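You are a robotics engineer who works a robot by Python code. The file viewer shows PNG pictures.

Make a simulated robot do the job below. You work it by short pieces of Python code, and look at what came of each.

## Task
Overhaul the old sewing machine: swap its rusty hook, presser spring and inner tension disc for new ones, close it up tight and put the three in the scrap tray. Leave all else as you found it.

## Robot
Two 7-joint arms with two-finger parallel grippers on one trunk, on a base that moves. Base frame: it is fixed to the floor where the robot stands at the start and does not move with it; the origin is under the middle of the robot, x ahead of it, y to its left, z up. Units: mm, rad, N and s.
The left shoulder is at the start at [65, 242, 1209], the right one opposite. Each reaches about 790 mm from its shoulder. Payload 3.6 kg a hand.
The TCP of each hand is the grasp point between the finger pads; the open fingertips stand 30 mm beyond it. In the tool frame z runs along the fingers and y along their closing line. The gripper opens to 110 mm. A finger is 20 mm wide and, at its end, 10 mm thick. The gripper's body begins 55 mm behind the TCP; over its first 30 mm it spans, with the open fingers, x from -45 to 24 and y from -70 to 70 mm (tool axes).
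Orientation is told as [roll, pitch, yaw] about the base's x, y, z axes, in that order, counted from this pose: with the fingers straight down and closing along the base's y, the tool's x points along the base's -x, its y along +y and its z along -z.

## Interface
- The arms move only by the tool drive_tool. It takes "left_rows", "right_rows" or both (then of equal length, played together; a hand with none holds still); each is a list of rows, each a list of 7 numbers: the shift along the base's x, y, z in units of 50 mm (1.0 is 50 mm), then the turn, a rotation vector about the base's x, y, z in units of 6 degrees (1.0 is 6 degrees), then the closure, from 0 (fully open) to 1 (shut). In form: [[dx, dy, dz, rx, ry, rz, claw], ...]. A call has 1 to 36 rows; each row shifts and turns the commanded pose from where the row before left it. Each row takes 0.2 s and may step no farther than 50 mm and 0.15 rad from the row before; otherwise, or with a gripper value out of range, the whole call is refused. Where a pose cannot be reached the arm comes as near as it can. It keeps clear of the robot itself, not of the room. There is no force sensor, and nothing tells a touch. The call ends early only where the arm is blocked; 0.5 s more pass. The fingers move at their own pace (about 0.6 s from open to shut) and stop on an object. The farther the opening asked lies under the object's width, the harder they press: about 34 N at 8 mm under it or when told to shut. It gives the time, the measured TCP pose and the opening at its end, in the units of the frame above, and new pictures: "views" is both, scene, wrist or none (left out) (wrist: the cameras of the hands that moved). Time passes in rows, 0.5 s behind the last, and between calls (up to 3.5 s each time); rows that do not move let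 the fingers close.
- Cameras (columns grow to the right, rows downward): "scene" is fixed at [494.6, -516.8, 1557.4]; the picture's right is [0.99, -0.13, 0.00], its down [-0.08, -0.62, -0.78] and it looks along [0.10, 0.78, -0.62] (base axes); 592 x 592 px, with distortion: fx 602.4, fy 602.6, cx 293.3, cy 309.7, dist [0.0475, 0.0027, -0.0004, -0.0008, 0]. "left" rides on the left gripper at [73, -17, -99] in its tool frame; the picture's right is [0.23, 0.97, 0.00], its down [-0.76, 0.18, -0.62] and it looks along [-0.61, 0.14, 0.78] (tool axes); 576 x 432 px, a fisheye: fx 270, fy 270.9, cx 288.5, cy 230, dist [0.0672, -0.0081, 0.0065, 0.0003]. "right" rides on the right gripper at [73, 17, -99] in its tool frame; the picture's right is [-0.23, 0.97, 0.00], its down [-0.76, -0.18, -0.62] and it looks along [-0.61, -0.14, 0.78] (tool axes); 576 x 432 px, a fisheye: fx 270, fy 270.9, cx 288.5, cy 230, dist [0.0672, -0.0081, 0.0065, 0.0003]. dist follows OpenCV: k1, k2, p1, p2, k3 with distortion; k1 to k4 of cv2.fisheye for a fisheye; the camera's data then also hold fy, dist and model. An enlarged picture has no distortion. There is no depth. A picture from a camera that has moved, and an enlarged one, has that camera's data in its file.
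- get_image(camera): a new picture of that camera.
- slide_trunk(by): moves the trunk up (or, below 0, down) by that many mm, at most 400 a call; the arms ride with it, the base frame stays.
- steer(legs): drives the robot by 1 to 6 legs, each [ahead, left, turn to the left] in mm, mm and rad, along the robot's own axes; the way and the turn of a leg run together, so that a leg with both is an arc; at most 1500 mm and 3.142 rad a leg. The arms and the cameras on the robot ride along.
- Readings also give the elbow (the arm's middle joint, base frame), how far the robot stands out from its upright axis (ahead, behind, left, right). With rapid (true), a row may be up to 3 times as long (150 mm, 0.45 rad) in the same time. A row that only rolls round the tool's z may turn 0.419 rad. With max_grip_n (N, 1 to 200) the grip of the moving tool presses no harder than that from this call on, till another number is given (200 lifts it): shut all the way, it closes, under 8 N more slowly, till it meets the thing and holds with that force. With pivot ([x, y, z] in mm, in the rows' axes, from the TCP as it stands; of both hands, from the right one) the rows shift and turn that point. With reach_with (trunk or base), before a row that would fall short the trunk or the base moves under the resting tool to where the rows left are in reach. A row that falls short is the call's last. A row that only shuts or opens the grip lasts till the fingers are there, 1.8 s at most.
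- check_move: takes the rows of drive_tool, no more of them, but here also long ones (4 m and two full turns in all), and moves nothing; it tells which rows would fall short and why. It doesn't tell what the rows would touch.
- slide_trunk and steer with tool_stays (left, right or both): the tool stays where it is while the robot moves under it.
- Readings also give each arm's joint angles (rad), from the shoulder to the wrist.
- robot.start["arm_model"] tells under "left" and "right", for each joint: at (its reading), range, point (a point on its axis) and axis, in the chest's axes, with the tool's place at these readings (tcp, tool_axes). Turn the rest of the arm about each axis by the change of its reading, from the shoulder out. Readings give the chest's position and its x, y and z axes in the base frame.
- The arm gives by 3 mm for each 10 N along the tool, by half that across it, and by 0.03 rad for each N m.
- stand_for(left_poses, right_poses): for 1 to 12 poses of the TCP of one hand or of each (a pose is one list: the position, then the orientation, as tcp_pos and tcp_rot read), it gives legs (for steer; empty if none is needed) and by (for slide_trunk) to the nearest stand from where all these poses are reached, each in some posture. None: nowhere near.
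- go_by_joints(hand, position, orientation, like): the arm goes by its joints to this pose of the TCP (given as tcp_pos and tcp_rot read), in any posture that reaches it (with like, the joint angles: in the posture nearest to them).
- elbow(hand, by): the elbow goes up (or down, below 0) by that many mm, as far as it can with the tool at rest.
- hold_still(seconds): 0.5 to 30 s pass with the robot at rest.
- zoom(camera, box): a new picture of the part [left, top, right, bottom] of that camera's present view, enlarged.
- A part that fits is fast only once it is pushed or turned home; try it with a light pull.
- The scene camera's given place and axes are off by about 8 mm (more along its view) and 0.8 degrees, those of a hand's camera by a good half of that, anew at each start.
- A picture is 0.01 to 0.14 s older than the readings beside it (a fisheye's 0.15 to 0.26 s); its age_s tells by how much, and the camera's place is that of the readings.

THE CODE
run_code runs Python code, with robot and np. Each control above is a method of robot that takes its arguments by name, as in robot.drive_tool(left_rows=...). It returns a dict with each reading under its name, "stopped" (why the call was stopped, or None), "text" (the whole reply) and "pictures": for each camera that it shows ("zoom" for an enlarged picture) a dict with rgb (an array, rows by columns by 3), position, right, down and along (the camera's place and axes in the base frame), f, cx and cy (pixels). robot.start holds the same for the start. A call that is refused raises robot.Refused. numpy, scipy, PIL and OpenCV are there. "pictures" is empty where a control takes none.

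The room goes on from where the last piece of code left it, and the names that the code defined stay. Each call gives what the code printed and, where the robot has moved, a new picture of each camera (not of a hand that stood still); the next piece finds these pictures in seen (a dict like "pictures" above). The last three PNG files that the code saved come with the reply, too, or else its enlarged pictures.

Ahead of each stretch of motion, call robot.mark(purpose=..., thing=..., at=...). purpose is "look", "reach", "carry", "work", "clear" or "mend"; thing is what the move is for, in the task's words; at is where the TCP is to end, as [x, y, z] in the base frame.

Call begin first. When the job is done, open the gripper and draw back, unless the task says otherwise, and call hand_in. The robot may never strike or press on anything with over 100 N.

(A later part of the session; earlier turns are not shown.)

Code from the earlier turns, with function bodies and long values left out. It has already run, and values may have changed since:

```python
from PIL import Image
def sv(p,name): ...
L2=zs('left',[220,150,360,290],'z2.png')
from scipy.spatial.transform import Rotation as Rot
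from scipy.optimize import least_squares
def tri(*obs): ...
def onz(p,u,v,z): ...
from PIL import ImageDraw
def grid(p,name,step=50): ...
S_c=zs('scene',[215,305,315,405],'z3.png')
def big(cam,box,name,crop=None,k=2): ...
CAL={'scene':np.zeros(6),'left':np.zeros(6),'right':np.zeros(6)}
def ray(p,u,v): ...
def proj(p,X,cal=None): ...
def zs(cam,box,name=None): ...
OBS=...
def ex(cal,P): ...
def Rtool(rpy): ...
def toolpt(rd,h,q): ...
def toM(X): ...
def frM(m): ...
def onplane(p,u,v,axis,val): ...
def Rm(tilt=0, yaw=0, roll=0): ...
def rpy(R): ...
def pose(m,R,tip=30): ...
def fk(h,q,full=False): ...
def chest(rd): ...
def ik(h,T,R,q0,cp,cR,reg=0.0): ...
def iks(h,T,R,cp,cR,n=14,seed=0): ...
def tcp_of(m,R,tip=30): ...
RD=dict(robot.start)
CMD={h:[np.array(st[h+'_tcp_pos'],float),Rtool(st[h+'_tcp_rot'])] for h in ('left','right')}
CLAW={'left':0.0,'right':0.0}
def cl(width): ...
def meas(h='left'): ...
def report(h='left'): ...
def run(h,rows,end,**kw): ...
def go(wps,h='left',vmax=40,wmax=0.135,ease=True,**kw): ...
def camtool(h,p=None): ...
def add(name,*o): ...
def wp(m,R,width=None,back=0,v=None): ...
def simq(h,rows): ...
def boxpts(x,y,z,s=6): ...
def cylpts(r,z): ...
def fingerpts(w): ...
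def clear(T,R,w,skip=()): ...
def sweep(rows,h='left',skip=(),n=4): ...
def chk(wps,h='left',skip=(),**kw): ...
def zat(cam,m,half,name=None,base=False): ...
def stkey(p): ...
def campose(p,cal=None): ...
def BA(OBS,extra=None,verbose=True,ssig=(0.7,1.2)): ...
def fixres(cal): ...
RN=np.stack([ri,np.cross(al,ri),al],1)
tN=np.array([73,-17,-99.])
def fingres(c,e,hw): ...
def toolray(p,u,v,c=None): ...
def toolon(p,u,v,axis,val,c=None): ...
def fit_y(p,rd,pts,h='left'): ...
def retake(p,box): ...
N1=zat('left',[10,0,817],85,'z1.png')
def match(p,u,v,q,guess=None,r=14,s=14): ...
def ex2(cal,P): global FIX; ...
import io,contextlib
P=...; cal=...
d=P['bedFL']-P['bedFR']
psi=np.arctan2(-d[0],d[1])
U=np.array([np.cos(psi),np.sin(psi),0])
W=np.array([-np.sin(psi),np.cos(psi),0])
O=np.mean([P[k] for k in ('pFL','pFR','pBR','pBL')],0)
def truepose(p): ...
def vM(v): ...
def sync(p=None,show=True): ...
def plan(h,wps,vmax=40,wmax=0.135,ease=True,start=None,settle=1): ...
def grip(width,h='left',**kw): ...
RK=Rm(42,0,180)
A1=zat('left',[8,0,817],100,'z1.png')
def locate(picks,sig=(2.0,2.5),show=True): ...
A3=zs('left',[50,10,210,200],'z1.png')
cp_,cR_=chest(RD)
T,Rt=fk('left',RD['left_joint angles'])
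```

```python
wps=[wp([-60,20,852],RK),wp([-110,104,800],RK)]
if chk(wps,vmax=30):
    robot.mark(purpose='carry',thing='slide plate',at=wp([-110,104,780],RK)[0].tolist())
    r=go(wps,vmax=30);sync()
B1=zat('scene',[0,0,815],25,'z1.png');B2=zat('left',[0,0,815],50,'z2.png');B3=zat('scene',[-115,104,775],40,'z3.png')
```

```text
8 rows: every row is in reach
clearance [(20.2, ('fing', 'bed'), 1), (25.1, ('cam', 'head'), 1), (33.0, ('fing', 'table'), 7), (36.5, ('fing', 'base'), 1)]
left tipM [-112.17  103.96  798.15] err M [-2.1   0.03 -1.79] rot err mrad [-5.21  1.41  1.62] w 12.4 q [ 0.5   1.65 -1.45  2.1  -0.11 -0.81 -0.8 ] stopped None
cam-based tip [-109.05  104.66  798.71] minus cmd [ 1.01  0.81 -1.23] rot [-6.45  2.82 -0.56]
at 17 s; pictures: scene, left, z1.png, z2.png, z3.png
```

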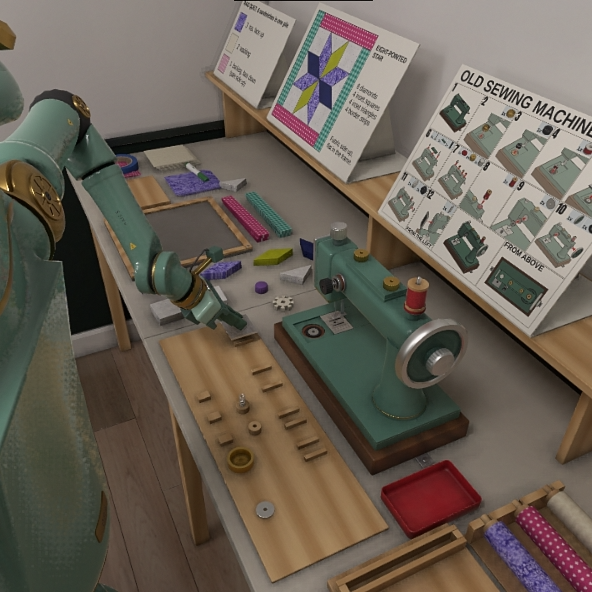

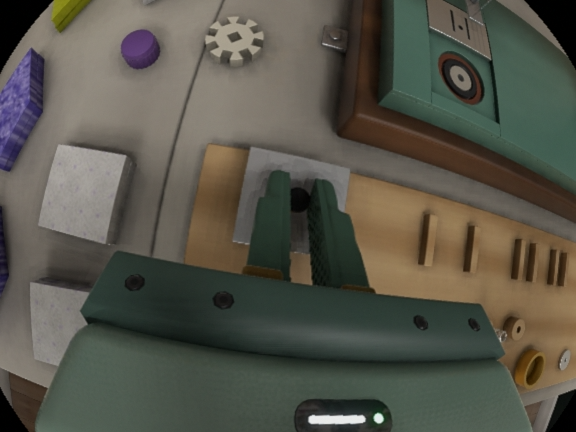

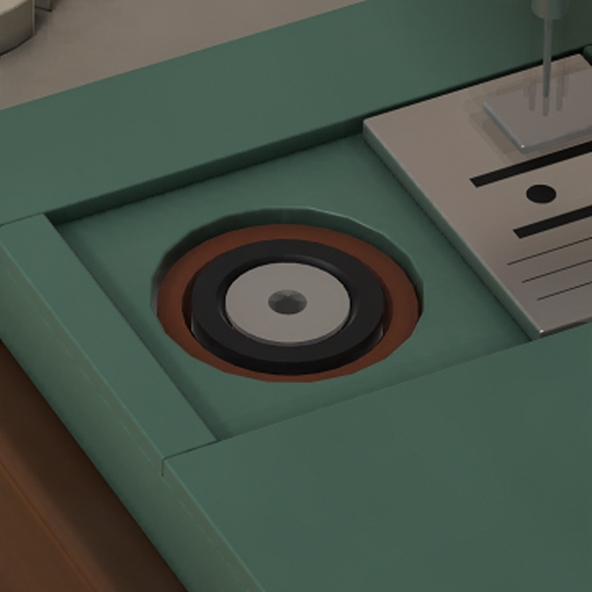

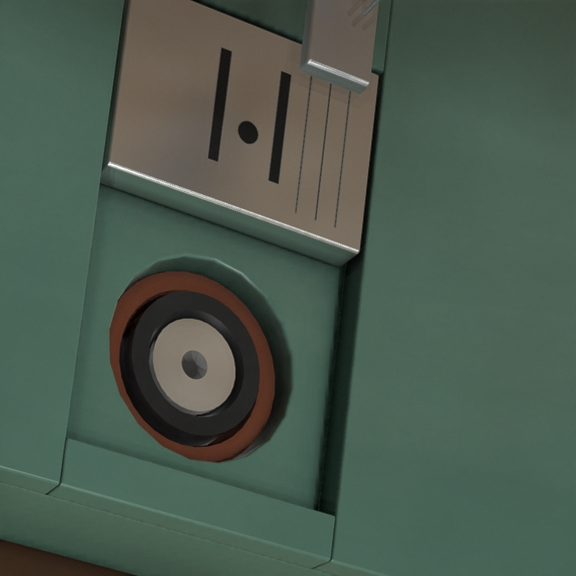

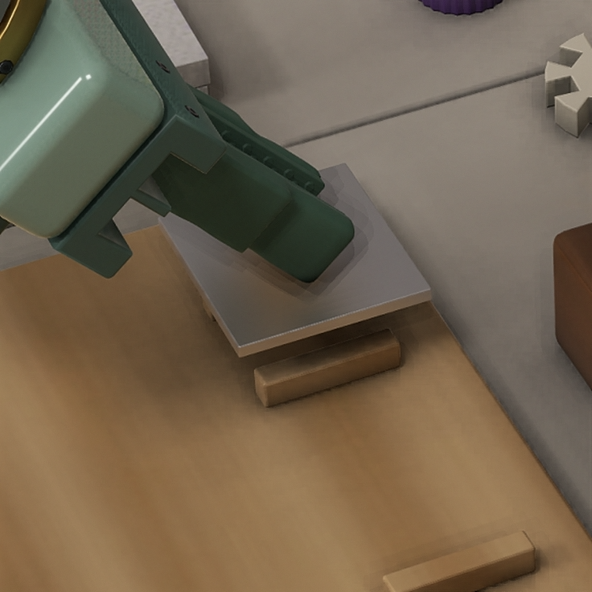

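```python
for a_,b_ in (((181,133),(440,153)),((175,120),(455,152)),((225,200),(360,160)),((219,186),(375,159))):
    X,e=tri((S_c,*a_),(L2,*b_));print(toM(X),e)
B4=zs('left',[190,10,370,190],'z1.png')
for k in ('gear1','boltL','boardBL'): print(k,proj(B4,P[k]))
for k in ('nhole','nBR'): print(k,proj(B2,P[k]))
B5=zat('left',[0,0,813],24,'z2.png')
B6=zat('scene',[0,0,813],14,'z3.png')
```

```text
[-96.55 116.54 770.71] [0.02 0.02]
[-95.92 124.13 770.5 ] [0.24 0.24]
[-96.95  76.21 771.21] [0.04 0.04]
[-96.24  83.84 771.03] [0.39 0.39]
gear1 [172.74 122.24]
boltL [456.54 119.82]
boardBL [121.15 448.78]
nhole [264.03 124.29]
nBR [395.85  68.57]
at 17 s; pictures: z1.png, z2.png, z3.png
```

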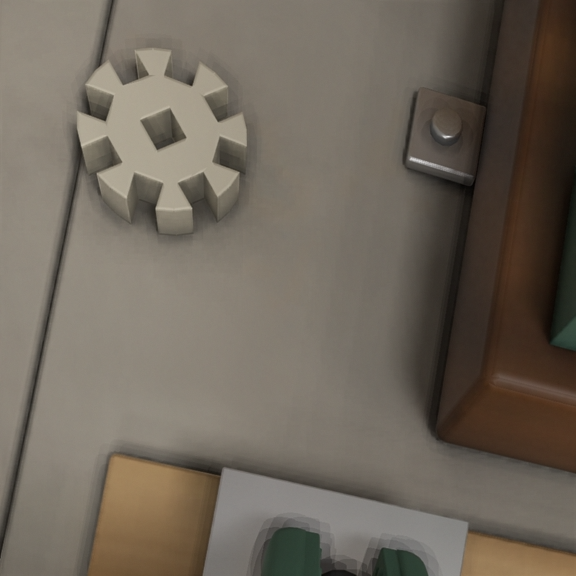

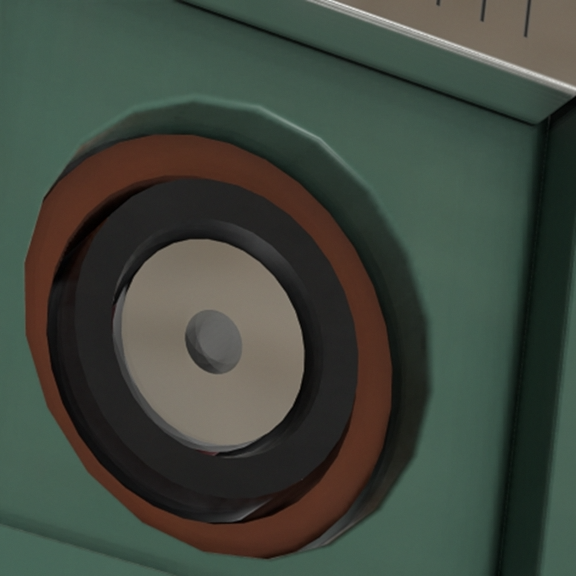

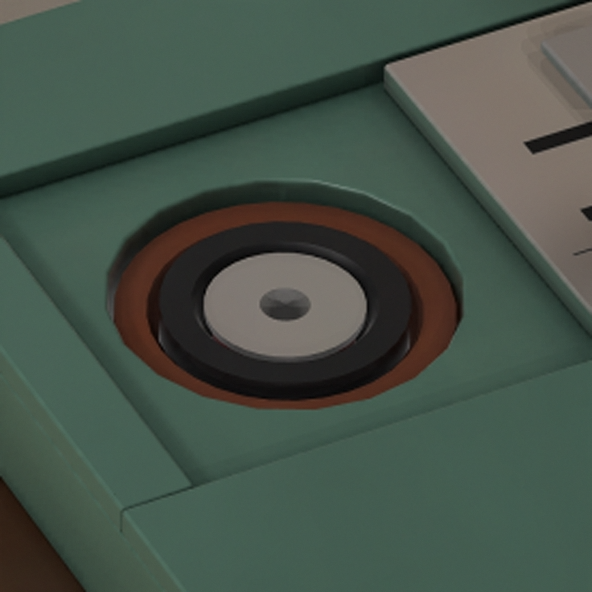

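```python
pk=[(B4,'gear1',163,128),(B4,'boltL',445,124),(B4,'boardBL',111,453),(B2,'nhole',247,132),(B2,'nBR',380,73)]
T,R=locate(pk)
for p,n,u,v in pk: add(n,(p,u,v))
add('bobbin',(B1,287,301),(B2,194,364),(B5,214,342),(B6,284,304))
X,e=tri(*OBS['bobbin']);print('bobbin top',toM(X),e)
CMD['left'][0]=T
r=go([wp([-111,100,788],RK),wp([-111,100,782.4],RK,v=3)],vmax=8)
PLATE_REST=[CMD['left'][0].copy(),CMD['left'][1].copy()]
robot.mark(purpose='clear',thing='slide plate',at=wp([-111,100,783],RK,back=25)[0].tolist())
r=grip(26)
B7=zat('left',[-116,100,775],100,'z1.png');B8=zat('scene',[-115,100,775],40,'z2.png')
```

```text
station [ 3.09 -0.98 -0.67 -0.48 -1.01  0.93] res [-0.7 -0.2  0.9  0.3  0.2  0.1  0.3 -1.4 -0.4  1.1]
cam-based tip [-107.71  102.03  799.87] minus cmd [ 2.36 -1.81 -0.07] rot [-5.48  3.34 -1.51]
bobbin top [ -0.49   0.19 812.53] [0.15 0.08 0.16 0.05]
left tipM [-112.75  101.98  785.93] err M [-1.88  2.08  3.41] rot err mrad [-2.95 -7.33  0.93] w 12.4 q [ 0.49  1.61 -1.47  2.06 -0.15 -0.83 -0.76] stopped None
left tipM [-113.04  101.04  785.35] err M [-2.3   1.16  2.71] rot err mrad [  1.09 -12.27  -3.07] w 26.5 q [ 0.49  1.6  -1.47  2.06 -0.16 -0.84 -0.75] stopped None
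at 19 s; pictures: scene, left, z1.png, z2.png
```

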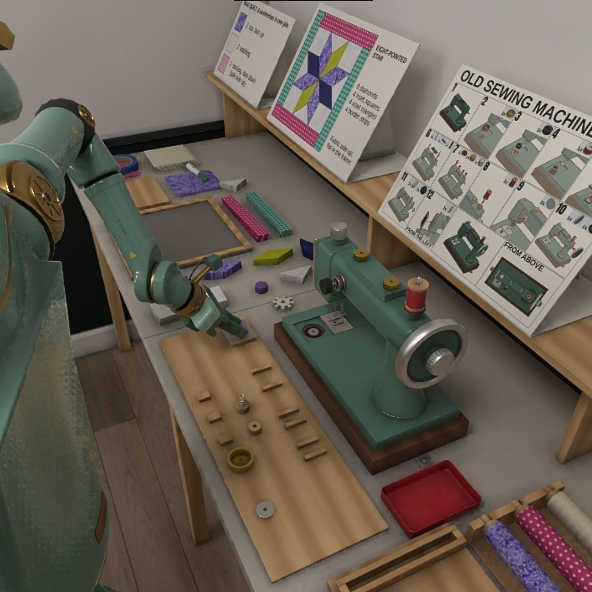

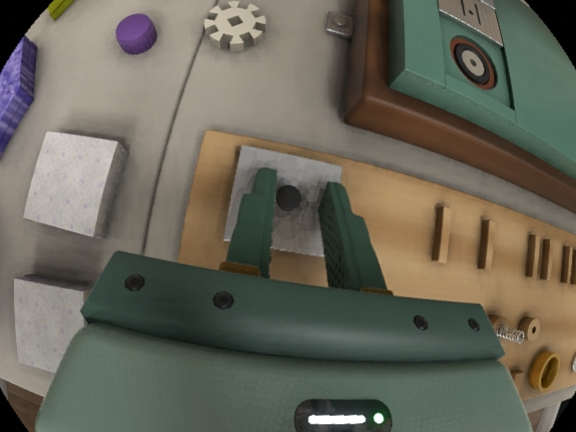

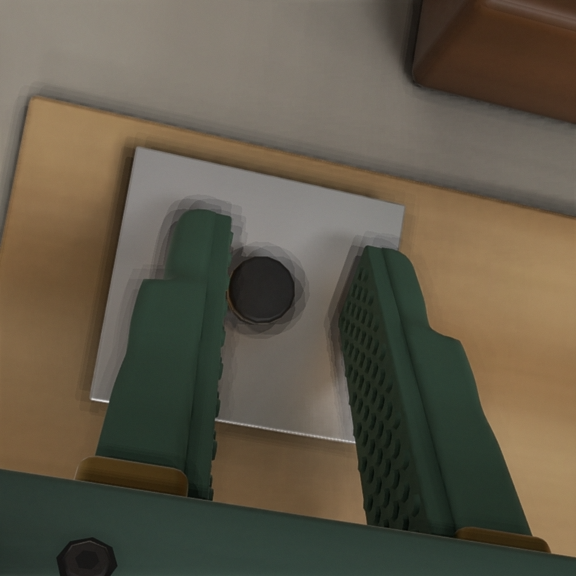

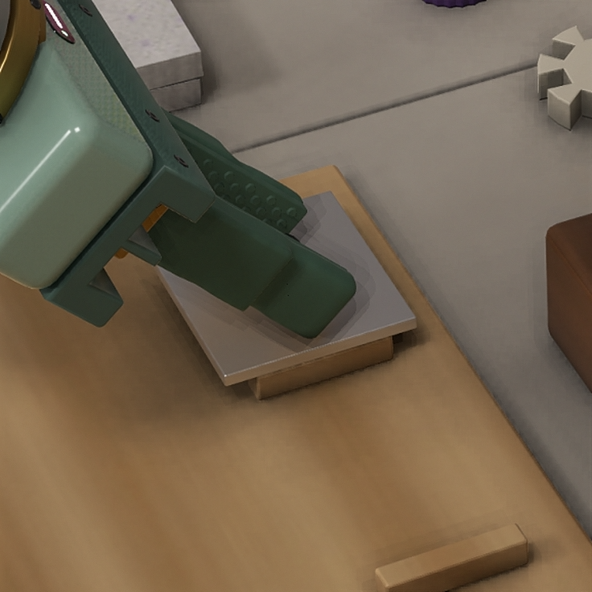

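```python
B9=zs('left',[190,0,370,180],'z1.png');B10=zs('left',[420,0,530,110],'z2.png')
for k in ('gear1','boltL','boardBL'): print(k,proj(B9,P[k]))
P['bobbin']=X
for k in ('nhole','bobbin'): print(k,proj(B10,P[k]))
sync()
for a_,b_ in (((135,148),(330,192)),((404,205),(416,319))):
    X_,e=tri((B7,*a_),(B8,*b_));print(toM(X_),e)
```

```text
gear1 [165.45 111.97]
boltL [457.93 114.62]
boardBL [111.61 447.97]
nhole [162.2  349.15]
bobbin [135.66 471.04]
cam-based tip [-111.64  101.81  784.71] minus cmd [-0.9   1.88  2.07] rot [ -2.03 -11.76  -1.13]
[-89.13 138.44 775.01] [0.39 0.39]
[-89.15  76.31 775.64] [0.49 0.49]
at 19 s; pictures: z1.png, z2.png
```

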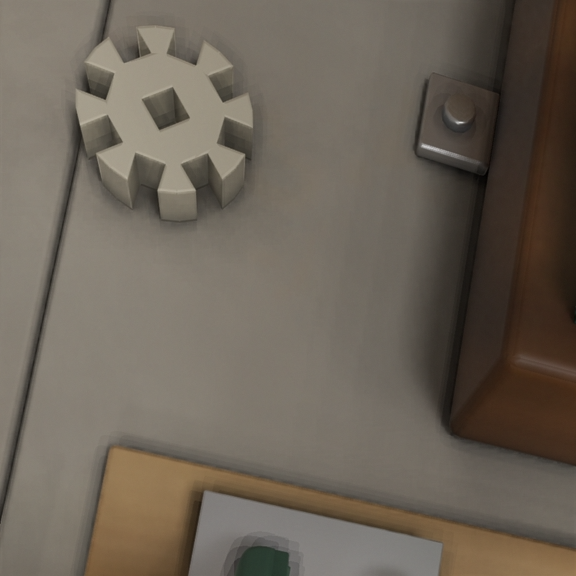

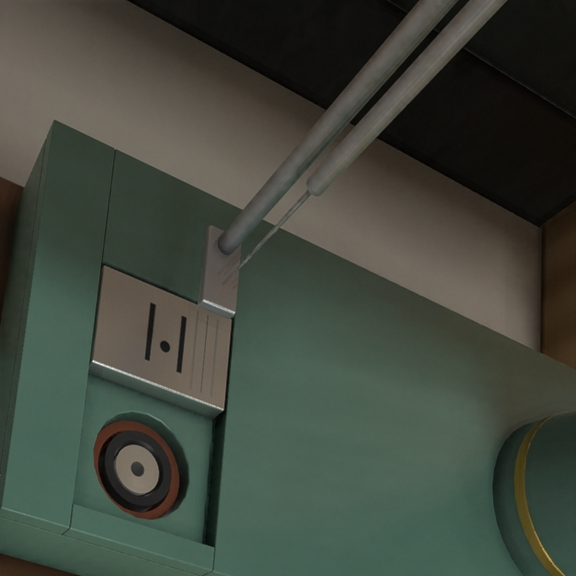

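```python
pk=[(B9,'gear1',166,107),(B9,'boltL',459,110),(B9,'boardBL',111,446),(B10,'nhole',165,346),(B10,'bobbin',138,468)]
T,R=locate(pk)
for p,n,u,v in pk: add(n,(p,u,v))
for a_,b_ in (((135,148),(330,192)),((404,205),(416,319))):
    X_,e=tri((B7,*a_),(B8,*b_));print(toM(X_),e)
print('knob',onplane(B7,262,288,2,786.5),onplane(B7,91,400,2,775.2))
print('finger low corner',toM(T+R@np.array([-10,13.5,30])),toM(T+R@np.array([-10,-13.5,30])))
B11=zat('scene',[-112,85,778],16,'z1.png')
for q in ([-10,13.5,30],[-10,23.5,30],[10,23.5,30],[10,13.5,30],[10,-13.5,30]): print(q,proj(B11,T+R@np.array(q)))
```

```text
station [-0.25  0.27  0.84 -0.57  0.17  0.09] res [-0.6  0.3  0.3  0.3  0.2 -0.6 -0.1 -0.4  0.1  0.4]
cam-based tip [-111.95  101.84  783.81] minus cmd [-1.2   1.92  1.18] rot [ -2.28 -11.25  -1.31]
[-89.45 138.37 774.98] [0.09 0.09]
[-89.38  76.49 775.38] [0.17 0.17]
knob [-116.7  107.1  786.5] [-145.1   137.86  775.2 ]
finger low corner [-119.33   88.34  777.07] [-119.29  115.34  777.01]
[-10, 13.5, 30] [238.74 299.22]
[-10, 23.5, 30] [267.6  344.36]
[10, 23.5, 30] [368.21 232.04]
[10, 13.5, 30] [338.68 187.43]
[10, -13.5, 30] [260.65  69.58]
at 19 s; pictures: z1.png
```

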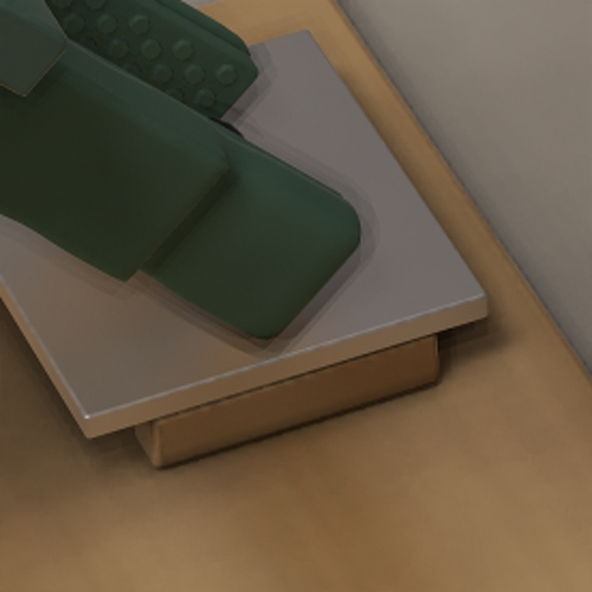

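```python
CMD['left']=[T,R]
wps=[wp([-125,101,805],RK,v=20),wp([-60,35,858],RK,0),wp([-5,0,845],RK,0)]
if chk(wps,vmax=35):
    robot.mark(purpose='reach',thing='bobbin in the hook',at=wps[-1][0].tolist())
    r=go(wps,vmax=35);sync()
C1=zat('left',[5,0,813],70,'z1.png');C2=zs('left',[60,0,230,200],'z2.png')
for k in ('nhole','bobbin','goldL','bedFL'): print(k,proj(C1,P[k]))
for k in ('gear1','gear2','boltL'): print(k,proj(C2,P[k]))
```

```text
9 rows: every row is in reach
clearance [(21.0, ('fing', 'bed'), 8), (21.1, ('cam', 'head'), 8), (24.2, ('fing', 'table'), 1), (33.7, ('fing', 'head'), 8)]
left tipM [ -6.7    1.85 843.88] err M [-1.57  1.89 -0.99] rot err mrad [-3.37  5.23 -0.71] w 12.4 q [ 0.78  1.38 -1.26  2.04  0.59 -1.06 -1.34] stopped None
cam-based tip [ -4.47   2.14 842.59] minus cmd [ 0.68  2.15 -2.28] rot [-0.79  6.62  0.46]
nhole [331.81  51.73]
bobbin [278.34 333.24]
goldL [254.26 -26.55]
bedFL [-128.6  493.4]
gear1 [290.11 483.82]
gear2 [363.46 239.29]
boltL [483.83 463.45]
at 21 s; pictures: scene, left, z1.png, z2.png
```

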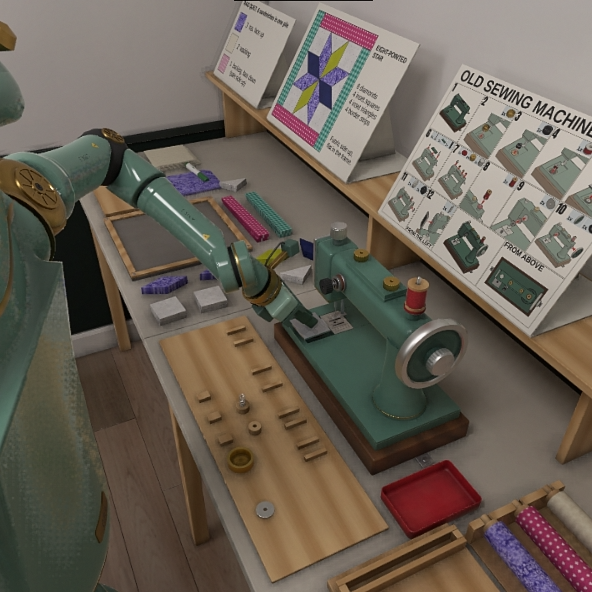

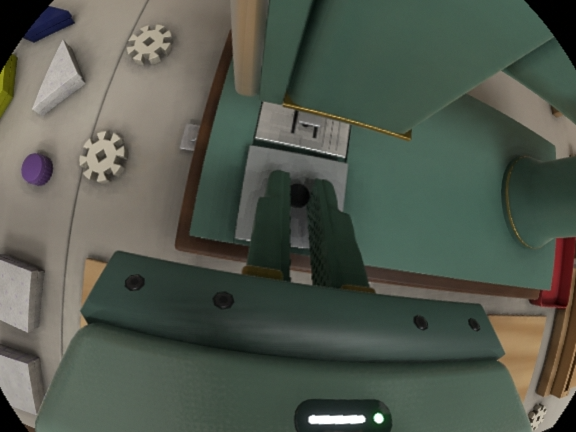

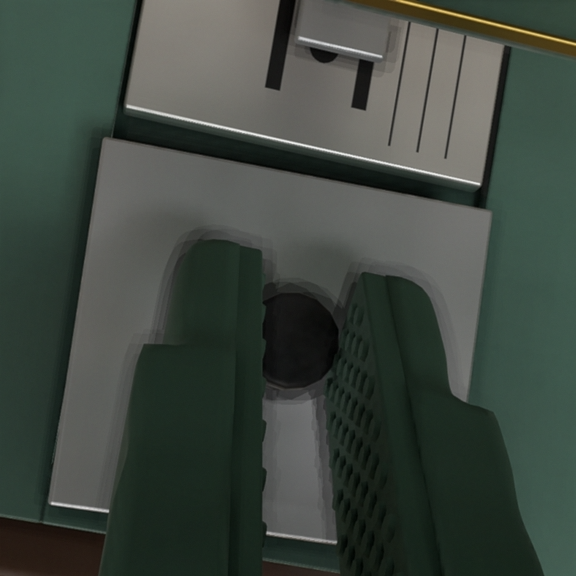

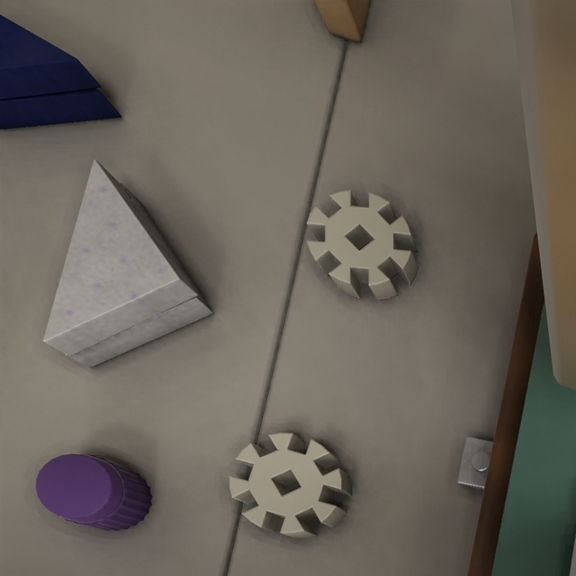

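```python
pk=[(C2,'gear1',286,482),(C2,'gear2',359,238),(C2,'boltL',481,460),(C1,'nhole',324,49)]
T,R=locate(pk)
def fitplate(p,picks,x0):
    Q={'BL':[28,30.75,0],'BR':[28,-30.75,0],'FL':[-28,30.75,0],'FR':[-28,-30.75,0],'K':[0,0,11.5]}
    def res(x):
        Rr=Rot.from_rotvec(x[3:]).as_matrix()
        return np.r_[np.concatenate([proj(pp,frM(x[:3]+Rr@np.array(Q[k],float)))-[u,v] for pp,k,u,v in picks]),x[3:5]/0.02]
    s=least_squares(res,np.r_[x0,0,0,0]);print('plate top centre',s.x[:3],'deg',np.degrees(s.x[3:]),s.fun.round(1));return s.x
C3=zat('scene',[-10,0,835],35,'z1.png')
x=fitplate(C1,[(C1,'BL',103,138),(C1,'BR',492,211),(C1,'FL',50,503)],[-10,0,835])
```

```text
station [ 1.19  0.38  0.3  -0.51  1.08 -0.1 ] res [ 0.1  0.4  0.7 -0.7 -0.4  2.  -0.2 -0.5]
cam-based tip [ -4.67   0.7  842.48] minus cmd [ 0.49  0.74 -2.38] rot [-1.95  6.94  0.43]
plate top centre [ -7.13   0.85 830.22] deg [-0.7  -0.52  1.61] [ 1.7 -0.1 -0.9 -0.8 -0.8  0.9 -0.6 -0.5]
at 21 s; pictures: z1.png
```

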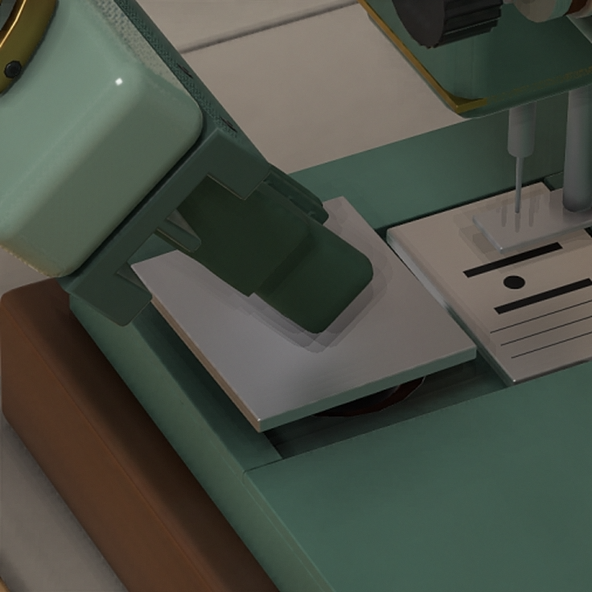

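```python
x=fitplate(C1,[(C1,'BL',103,138),(C1,'BR',492,211),(C1,'FL',50,503),(C3,'FR',260,420),(C3,'BR',475,347),(C3,'FL',131,267),(C3,'BL',343,197)],[-10,0,835])
CMD['left'][0]=T
off=toM(T+30*R[:,2])-x[:3];print(off)
tgt=np.array([-116,100,775.2])+off
robot.mark(purpose='mend',thing='slide plate back to its rails',at=wp(tgt,RK)[0].tolist())
r=go([wp([-60,25,852],RK),wp(tgt+[0,0,14],RK),wp(tgt+[0,0,4],RK,v=7)],vmax=25)
B9=zs('left',[190,0,370,180],'z1.png');B10=zs('left',[420,0,530,110],'z2.png');B8=zat('scene',[-115,100,775],30,'z3.png')
for k in ('gear1','boltL','boardBL'): print(k,proj(B9,P[k]))
for k in ('nhole','bobbin'): print(k,proj(B10,P[k]))
```

```text
plate top centre [ -7.5    0.95 830.43] deg [-0.45 -0.28  1.54] [ 0.8  1.3 -1.8  1.6 -2.4  2.9  0.1  0.4  4.2 -2.2  2.2 -0.2  3.4 -0.5 -0.4 -0.2]
[ 2.83 -0.25 12.05]
left tipM [-115.28  100.51  791.77] err M [-1.84  0.74  0.76] rot err mrad [-6.06 10.64  3.63] w 12.4 q [ 0.52  1.63 -1.48  2.1  -0.09 -0.84 -0.81] stopped None
gear1 [167.46 114.23]
boltL [454.76 114.99]
boardBL [114.87 444.73]
nhole [154.18 354.08]
bobbin [125.3 475.2]
at 24 s; pictures: scene, left, z1.png, z2.png, z3.png
```

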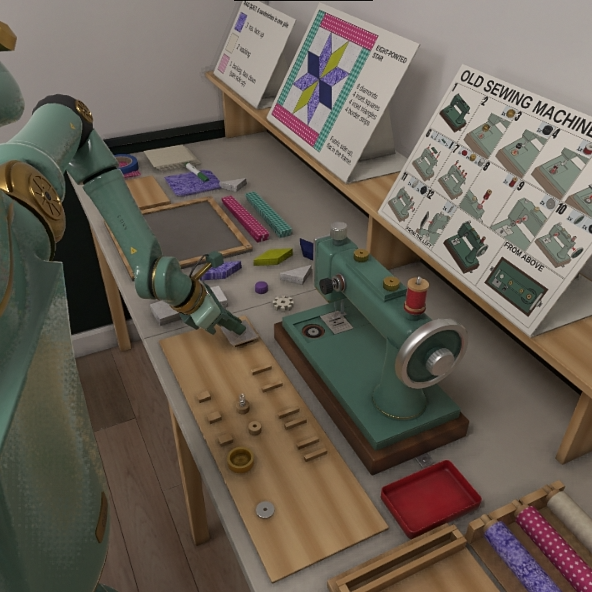

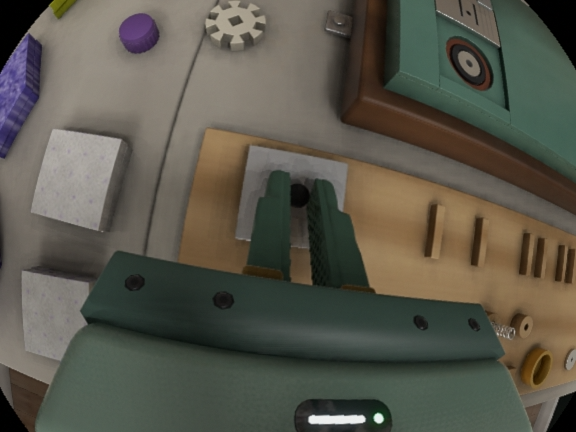

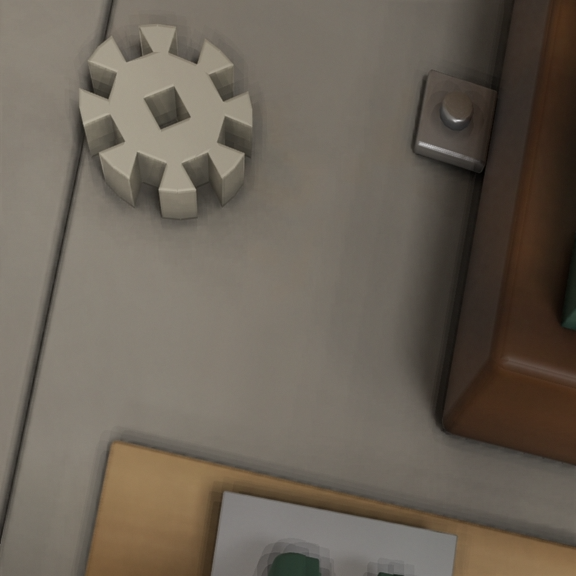

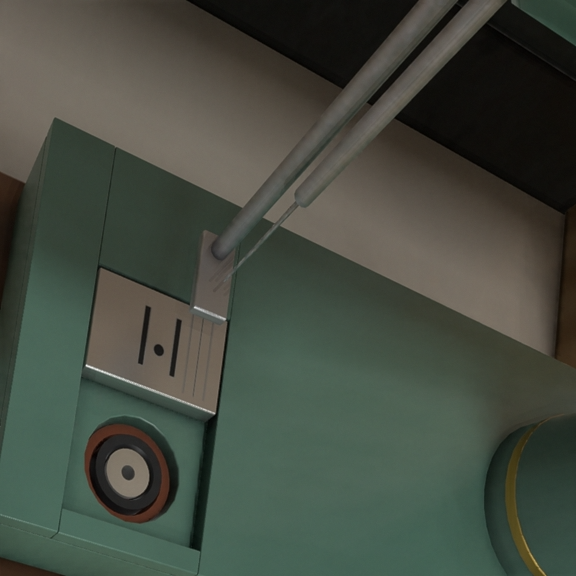

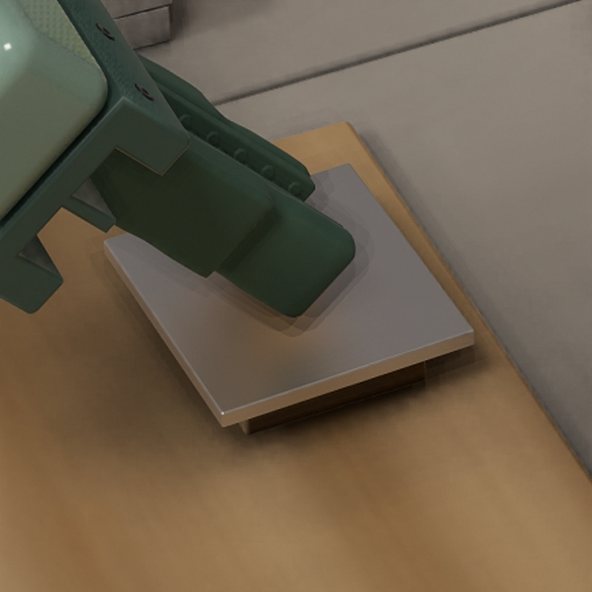

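```python
pk=[(B9,'gear1',167,106),(B9,'boltL',456,109),(B9,'boardBL',114,441),(B10,'nhole',159,350),(B10,'bobbin',128,472)]
T,R=locate(pk)
x=fitplate(B9,[(B9,'BL',223,491),(B9,'BR',457,534),(B8,'FR',222,415),(B8,'BR',474,332),(B8,'FL',104,240),(B8,'BL',351,164)],[-116,100,779])
CMD['left']=[T,R]
drop=x[2]-775.4;print('drop',drop)
r=go([(T-[0,0,drop],R)],vmax=3)
robot.mark(purpose='clear',thing='slide plate',at=wp([-113,100,815],RK)[0].tolist())
r=grip(28)
r=go([wp([-116,100,812],RK,v=20),wp([-60,35,858],RK)],vmax=35)
robot.mark(purpose='reach',thing='bobbin in the hook',at=wp([-3,0,842],RK)[0].tolist())
r=go([wp([-3,0,842],RK,0)],vmax=30)
sync()
C1=zat('left',[5,0,813],70,'z1.png');C2=zs('left',[60,0,230,200],'z2.png');C3=zat('scene',[-116,100,775],30,'z3.png')
for k in ('nhole','bobbin'): print(k,proj(C1,P[k]))
for k in ('gear1','gear2','boltL'): print(k,proj(C2,P[k]))
```

```text
station [-0.27  0.27  1.35 -1.17  1.17 -1.13] res [-0.1  0.8  0.6 -0.1 -0.3 -0.3 -0.9 -0.4  0.6 -0. ]
cam-based tip [-114.49  100.69  789.97] minus cmd [-1.05  0.91 -1.03] rot [-2.04 12.02  4.06]
plate top centre [-116.74  100.77  777.83] deg [0.19 0.57 1.98] [ 1.5 -0.6 -1.2  0.3 -0.4 -0.5  0.7 -0.1 -0.   0.6 -0.7 -0.3  0.2  0.5]
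drop 2.433564946592128
left tipM [-114.79   99.81  788.17] err M [-0.29 -0.87  0.63] rot err mrad [-0.23 -0.07 -0.43] w 12.4 q [ 0.52  1.62 -1.48  2.09 -0.1  -0.84 -0.8 ] stopped None
left tipM [-115.23  100.06  788.27] err M [-0.73 -0.62  0.73] rot err mrad [-0.23 -0.07 -0.43] w 28.8 q [ 0.52  1.62 -1.48  2.09 -0.1  -0.84 -0.8 ] stopped None
left tipM [-60.84  34.66 860.09] err M [-0.82 -0.51  2.11] rot err mrad [2.47 1.95 5.3 ] w 28.8 q [ 0.64  1.58 -1.24  2.23  0.45 -1.02 -1.18] stopped None
left tipM [ -4.86  -1.03 843.34] err M [-1.79 -0.94  1.41] rot err mrad [ 1.14  3.59 -7.37] w 0.0 q [ 0.71  1.37 -1.18  2.04  0.59 -1.08 -1.36] stopped None
cam-based tip [ -3.24   0.14 843.17] minus cmd [-0.19  0.18  1.21] rot [ 2.86  2.1  -5.36]
nhole [329.86  48.8 ]
bobbin [278.5  330.52]
gear1 [286.4 489.3]
gear2 [358.6 246. ]
boltL [479.43 467.53]
at 28 s; pictures: scene, left, z1.png, z2.png, z3.png
```

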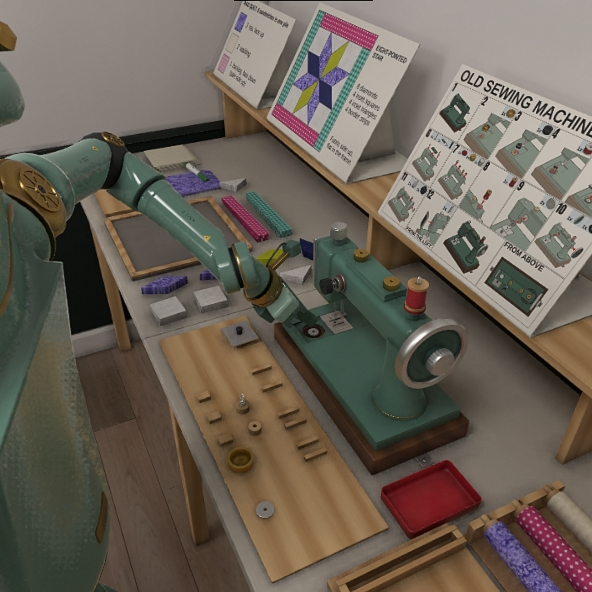

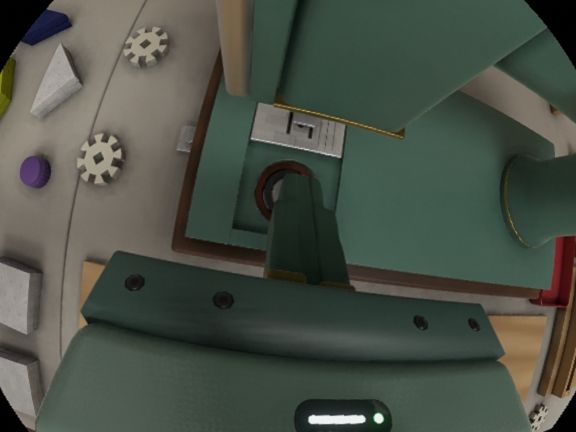

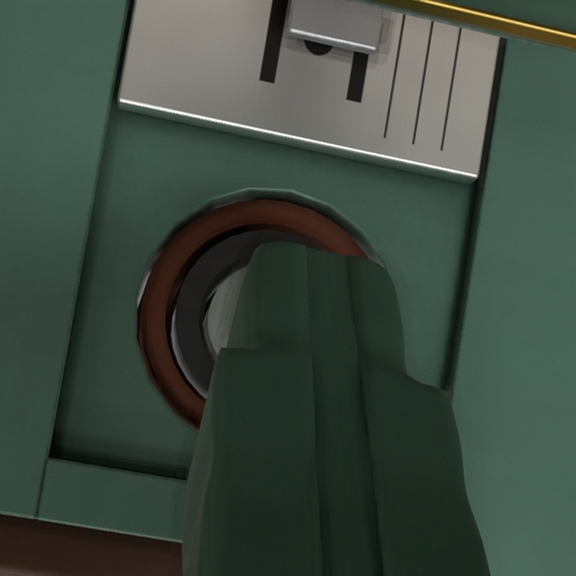

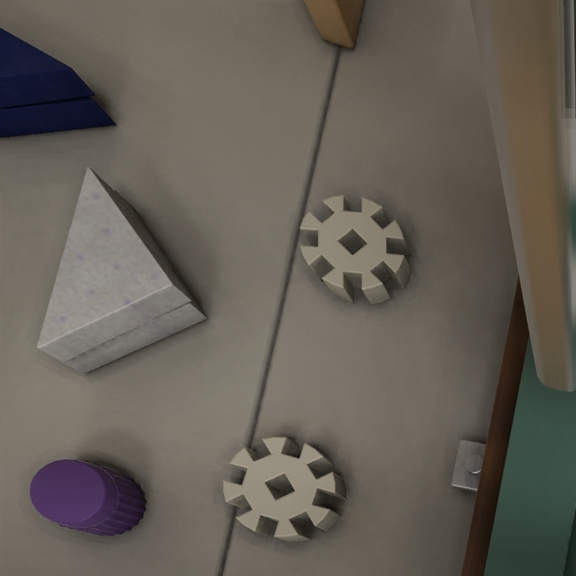

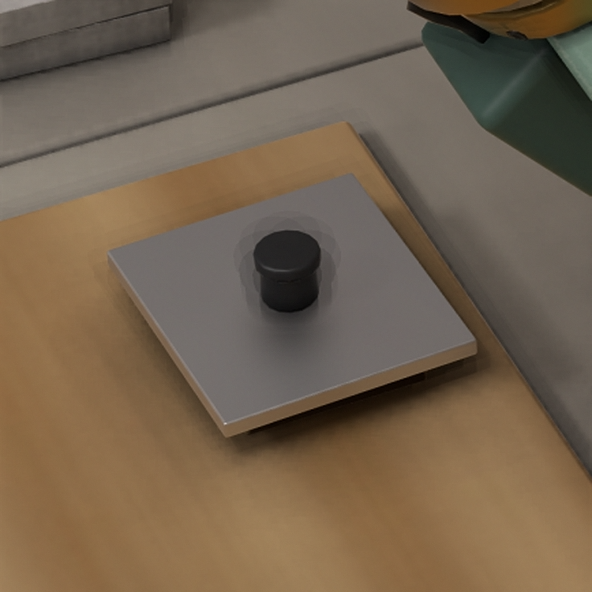

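```python
pk=[(C2,'gear1',280,487),(C2,'gear2',353,242),(C2,'boltL',474,464),(C1,'nhole',318,41)]
T,R=locate(pk)
print('needle plate front corners',onplane(C1,118,102,2,818.1),onplane(C1,477,179,2,818.1),'recess',onplane(C1,49,458,2,818.1))
CMD['left']=[T,R]
robot.mark(purpose='work',thing='bobbin in the hook',at=wp([7,0,817],RK)[0].tolist())
r=go([wp([7,0,826],RK),wp([7,0,816],RK,v=2.5)],vmax=10)
sync()
C4=zat('left',[5,0,813],70,'z1.png');C5=zat('scene',[0,0,813],20,'z2.png');C6=zs('left',[50,10,210,200],'z3.png')
for k in ('nhole','bobbin'): print(k,proj(C4,P[k]))
for k in ('gear1','gear2','boltL'): print(k,proj(C6,P[k]))
```

```text
station [ 1.93  0.9   0.89 -0.46  0.58  0.08] res [ 0.  -0.5 -0.2  0.   0.4  0.8  0.  -0.1]
cam-based tip [ -3.8   -2.12 842.54] minus cmd [-0.74 -2.06  0.59] rot [ 2.22  2.44 -5.53]
needle plate front corners [ 29.82  30.81 818.1 ] [ 29.89 -30.86 818.1 ] recess [-29.34  31.78 818.1 ]
left tipM [  6.7    1.42 821.73] err M [-0.54  1.33  5.51] rot err mrad [  2.89 -10.6    4.95] w 0.0 q [ 0.69  1.31 -1.19  1.94  0.52 -1.03 -1.35] stopped None
cam-based tip [  9.2    1.44 820.02] minus cmd [1.93 1.38 3.77] rot [ -1.23 -12.56   4.13]
nhole [337.5    9.39]
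bobbin [275.07 334.86]
gear1 [274.56 494.24]
gear2 [367.76 210.88]
boltL [506.73 470.52]
at 29 s; pictures: scene, left, z1.png, z2.png, z3.png
```

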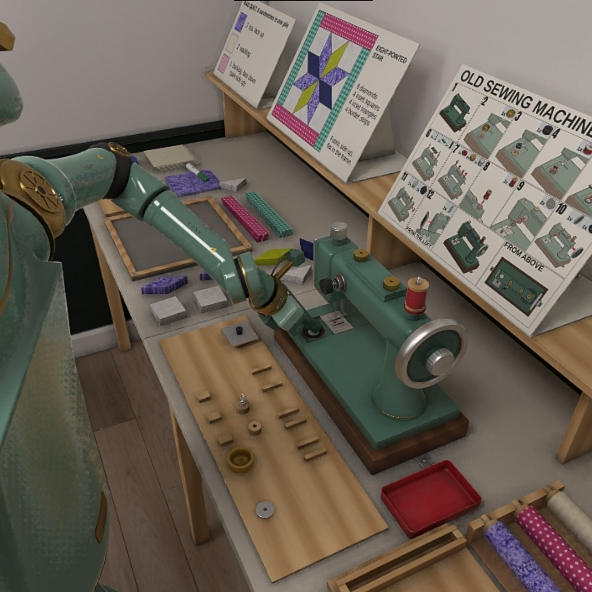

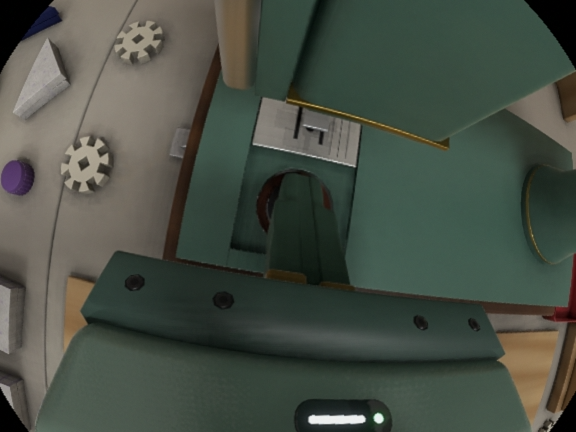

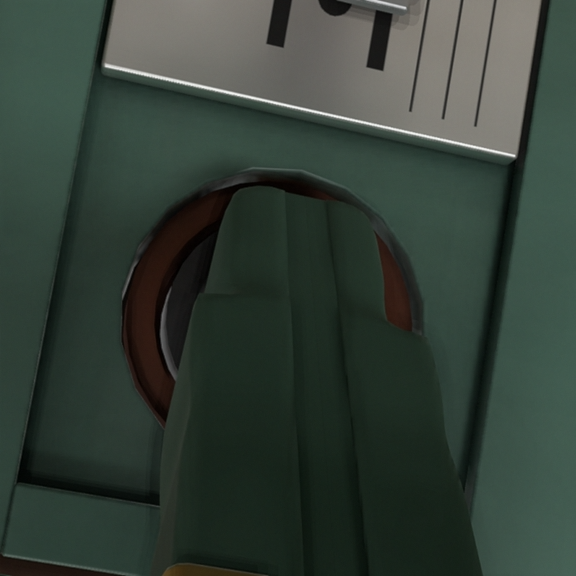

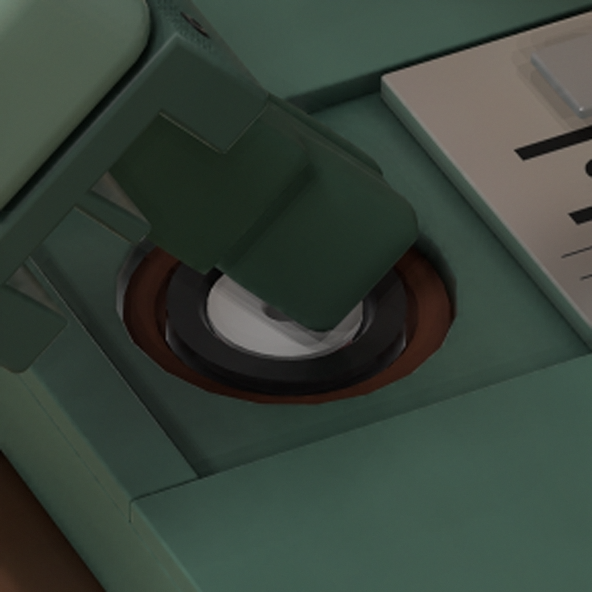

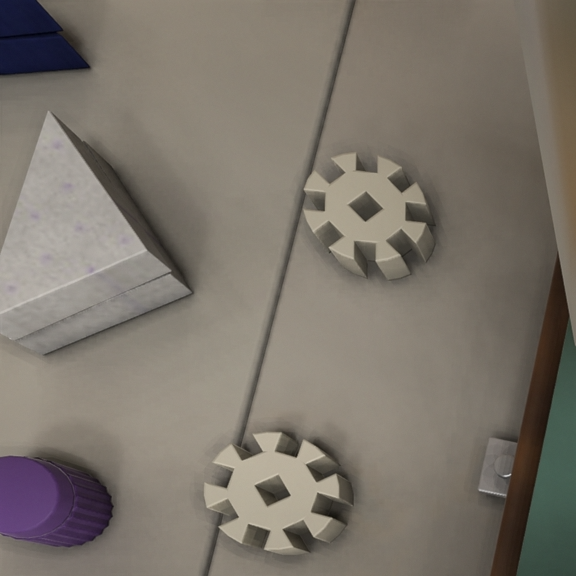

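```python
P['nFL']=frM([29.85,30.8,818.1]);P['nFR']=frM([29.85,-30.85,818.1]);P['rFL']=frM([-29.35,31.8,818.1])
pk=[(C6,'gear1',272,490),(C6,'gear2',366,206),(C6,'boltL',504,467),(C4,'nFL',103,67),(C4,'nFR',516,159),(C4,'rFL',16,482)]
T,R=locate(pk)
print('low corners',toM(T+R@np.array([-10,10,30])),toM(T+R@np.array([-10,-10,30])))
print(onplane(C5,284,303,2,812.5),proj(C5,P['bobbin']))
r=go([wp([0,0,836],RK)],vmax=10)
C7=zat('scene',[0,0,813],20,'z1.png')
```

```text
station [ 0.43  1.48  0.34 -0.03  0.64 -0.29] res [ 0.1 -0.1 -0.2  0.1  1.  -0.4 -0.5 -0.4 -0.1  0.1  0.3  0.6]
cam-based tip [  7.86   0.62 819.69] minus cmd [0.58 0.57 3.43] rot [ -1.88 -12.6    4.39]
low corners [  0.56  -9.43 812.92] [  0.47  10.57 812.88]
[ -0.57   0.32 812.5 ] [284.96 303.27]
left tipM [  0.69   1.07 837.75] err M [0.54 1.04 1.61] rot err mrad [ 0.88 -7.06  3.28] w 0.0 q [ 0.7   1.35 -1.18  2.01  0.56 -1.06 -1.35] stopped None
at 31 s; pictures: scene, left, z1.png
```

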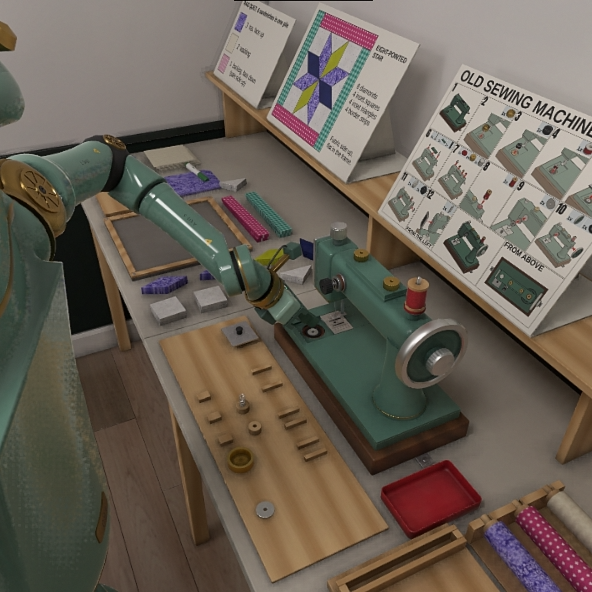

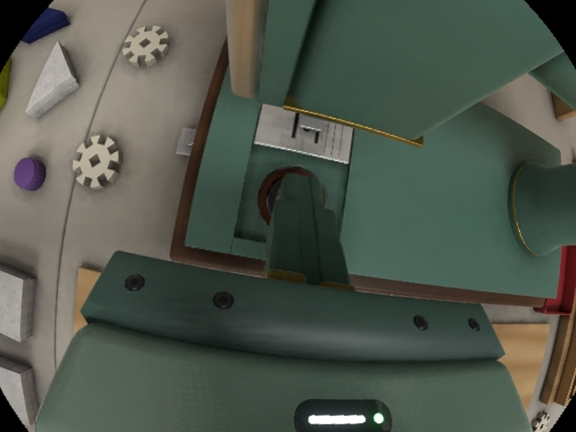

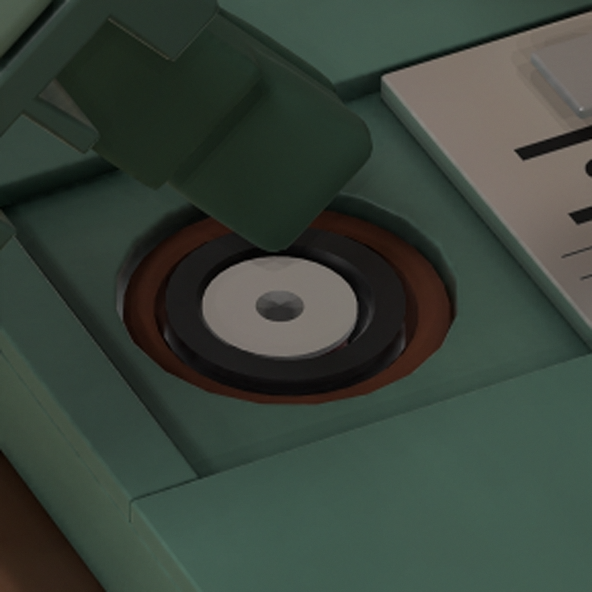

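```python
import time
from scipy.ndimage import map_coordinates,gaussian_filter
def circ(c,r,axis=2,ang=None):
    a=np.linspace(0,2*np.pi,72,endpoint=False) if ang is None else ang
    e=np.eye(3)[[i for i in range(3) if i!=axis]]
    return np.array(c,float)+r*(np.cos(a)[:,None]*e[0]+np.sin(a)[:,None]*e[1])
def overlay(p,name,curves=(),pts=(),k=2,crop=None):
    im=Image.fromarray(p['rgb']).convert('RGB');im=im.resize((im.size[0]*k,im.size[1]*k),Image.BICUBIC);d=ImageDraw.Draw(im)
    cols=[(0,255,255),(255,255,0),(255,0,255),(0,255,0),(255,128,0),(80,160,255)]
    for i,c in enumerate(curves):
        for u,v in (proj(p,frM(c))+0.5)*k: d.ellipse([u-1,v-1,u+1,v+1],fill=cols[i%6])
    for m in pts:
        u,v=(proj(p,frM(m))+0.5)*k;d.line([u-5,v,u+5,v],fill=(255,0,0));d.line([u,v-5,u,v+5],fill=(255,0,0))
    if crop: im=im.crop([c*k for c in crop])
    im.save(name)
def edges(p,uv,nrm,rad,sign=0):
    if '_g' not in p: p['_g']=[gaussian_filter(np.sqrt(p['rgb'][...,i].astype(float)),0.9) for i in range(3)]
    s=np.arange(-rad,rad+.01,0.25);Q=uv[:,None]+nrm[:,None]*s[None,:,None]
    g=np.array([np.gradient(map_coordinates(ch,[Q[...,1],Q[...,0]],order=1,mode='nearest'),axis=1) for ch in p['_g']])
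    m=np.linalg.norm(g,axis=0)
    if sign: m=m*(np.sign(g.sum(0))==sign)
    j=m.argmax(1);return uv+nrm*s[j][:,None],m.max(1)
def fitcirc(views,c,r,axis=2,fix={},rad=(6,4,3),sign=0,show=True):
    """views: (picture, (a0,a1) degrees of the arc that is in sight)"""
    x=np.r_[np.array(c,float),r];free=[i for i in range(4) if i not in fix]
    for i,v in fix.items(): x[i]=v
    for rd in rad:
        data=[]
        for p,arcs in views:
            arcs=arcs if isinstance(arcs,list) else [arcs]
            a=np.concatenate([np.radians(np.arange(a0,a1,4.)) for a0,a1 in arcs])
            uv=proj(p,frM(circ(x[:3],x[3],axis,a)));t=proj(p,frM(circ(x[:3],x[3],axis,a+0.01)))-uv
            n=np.stack([t[:,1],-t[:,0]],1);n/=np.linalg.norm(n,axis=1)[:,None]
            n*=np.sign(((uv-proj(p,frM(x[:3])))*n).sum(1))[:,None]
            e,m=edges(p,uv,n,rd,sign);data.append((p,a,e,n,np.clip(m/np.median(m),0,1)))
        def res(y):
            z=x.copy();z[free]=y
            return np.concatenate([w*((proj(p,frM(circ(z[:3],z[3],axis,a)))-e)*n).sum(1) for p,a,e,n,w in data])
        s=least_squares(res,x[free],loss='cauchy',f_scale=0.8);x[free]=s.x
    if show: print('centre',x[:3],'dia',round(2*x[3],2),'rms',round(float(np.median(np.abs(s.fun))),2))
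    return x
full=(0,360)
cb=fitcirc([(B5,full),(B6,full)],[-0.5,0.2,812.5],10)
cco=fitcirc([(B5,(-70,50)),(B6,(-20,130))],[-0.3,0.2,812.9],15.5)
chk_=fitcirc([(B5,(-90,50)),(B6,(-20,130))],[-0.3,0.2,811.9],21)
chi=fitcirc([(B5,(100,230)),(B6,(130,170))],[-0.3,0.2,811.9],17)
cw=fitcirc([(B5,(-90,180)),(B6,(-20,330))],[-0.3,0.2,813.7],22.5)
cv_=[circ(x[:3],x[3]) for x in (cb,cco,chk_,chi,cw)]
overlay(B5,'z1.png',cv_);overlay(B6,'z2.png',cv_,crop=(80,150,500,440),k=3)
```

```text
centre [ -0.53   0.13 812.43] dia 20.39 rms 0.31
centre [ -0.66   0.19 812.75] dia 32.13 rms 0.42
centre [ -0.51   0.14 811.24] dia 43.3 rms 0.51
centre [ -0.47   0.08 811.42] dia 34.56 rms 0.17
centre [ -0.51   0.15 814.19] dia 44.39 rms 0.5
at 31 s; pictures: z1.png, z2.png
```

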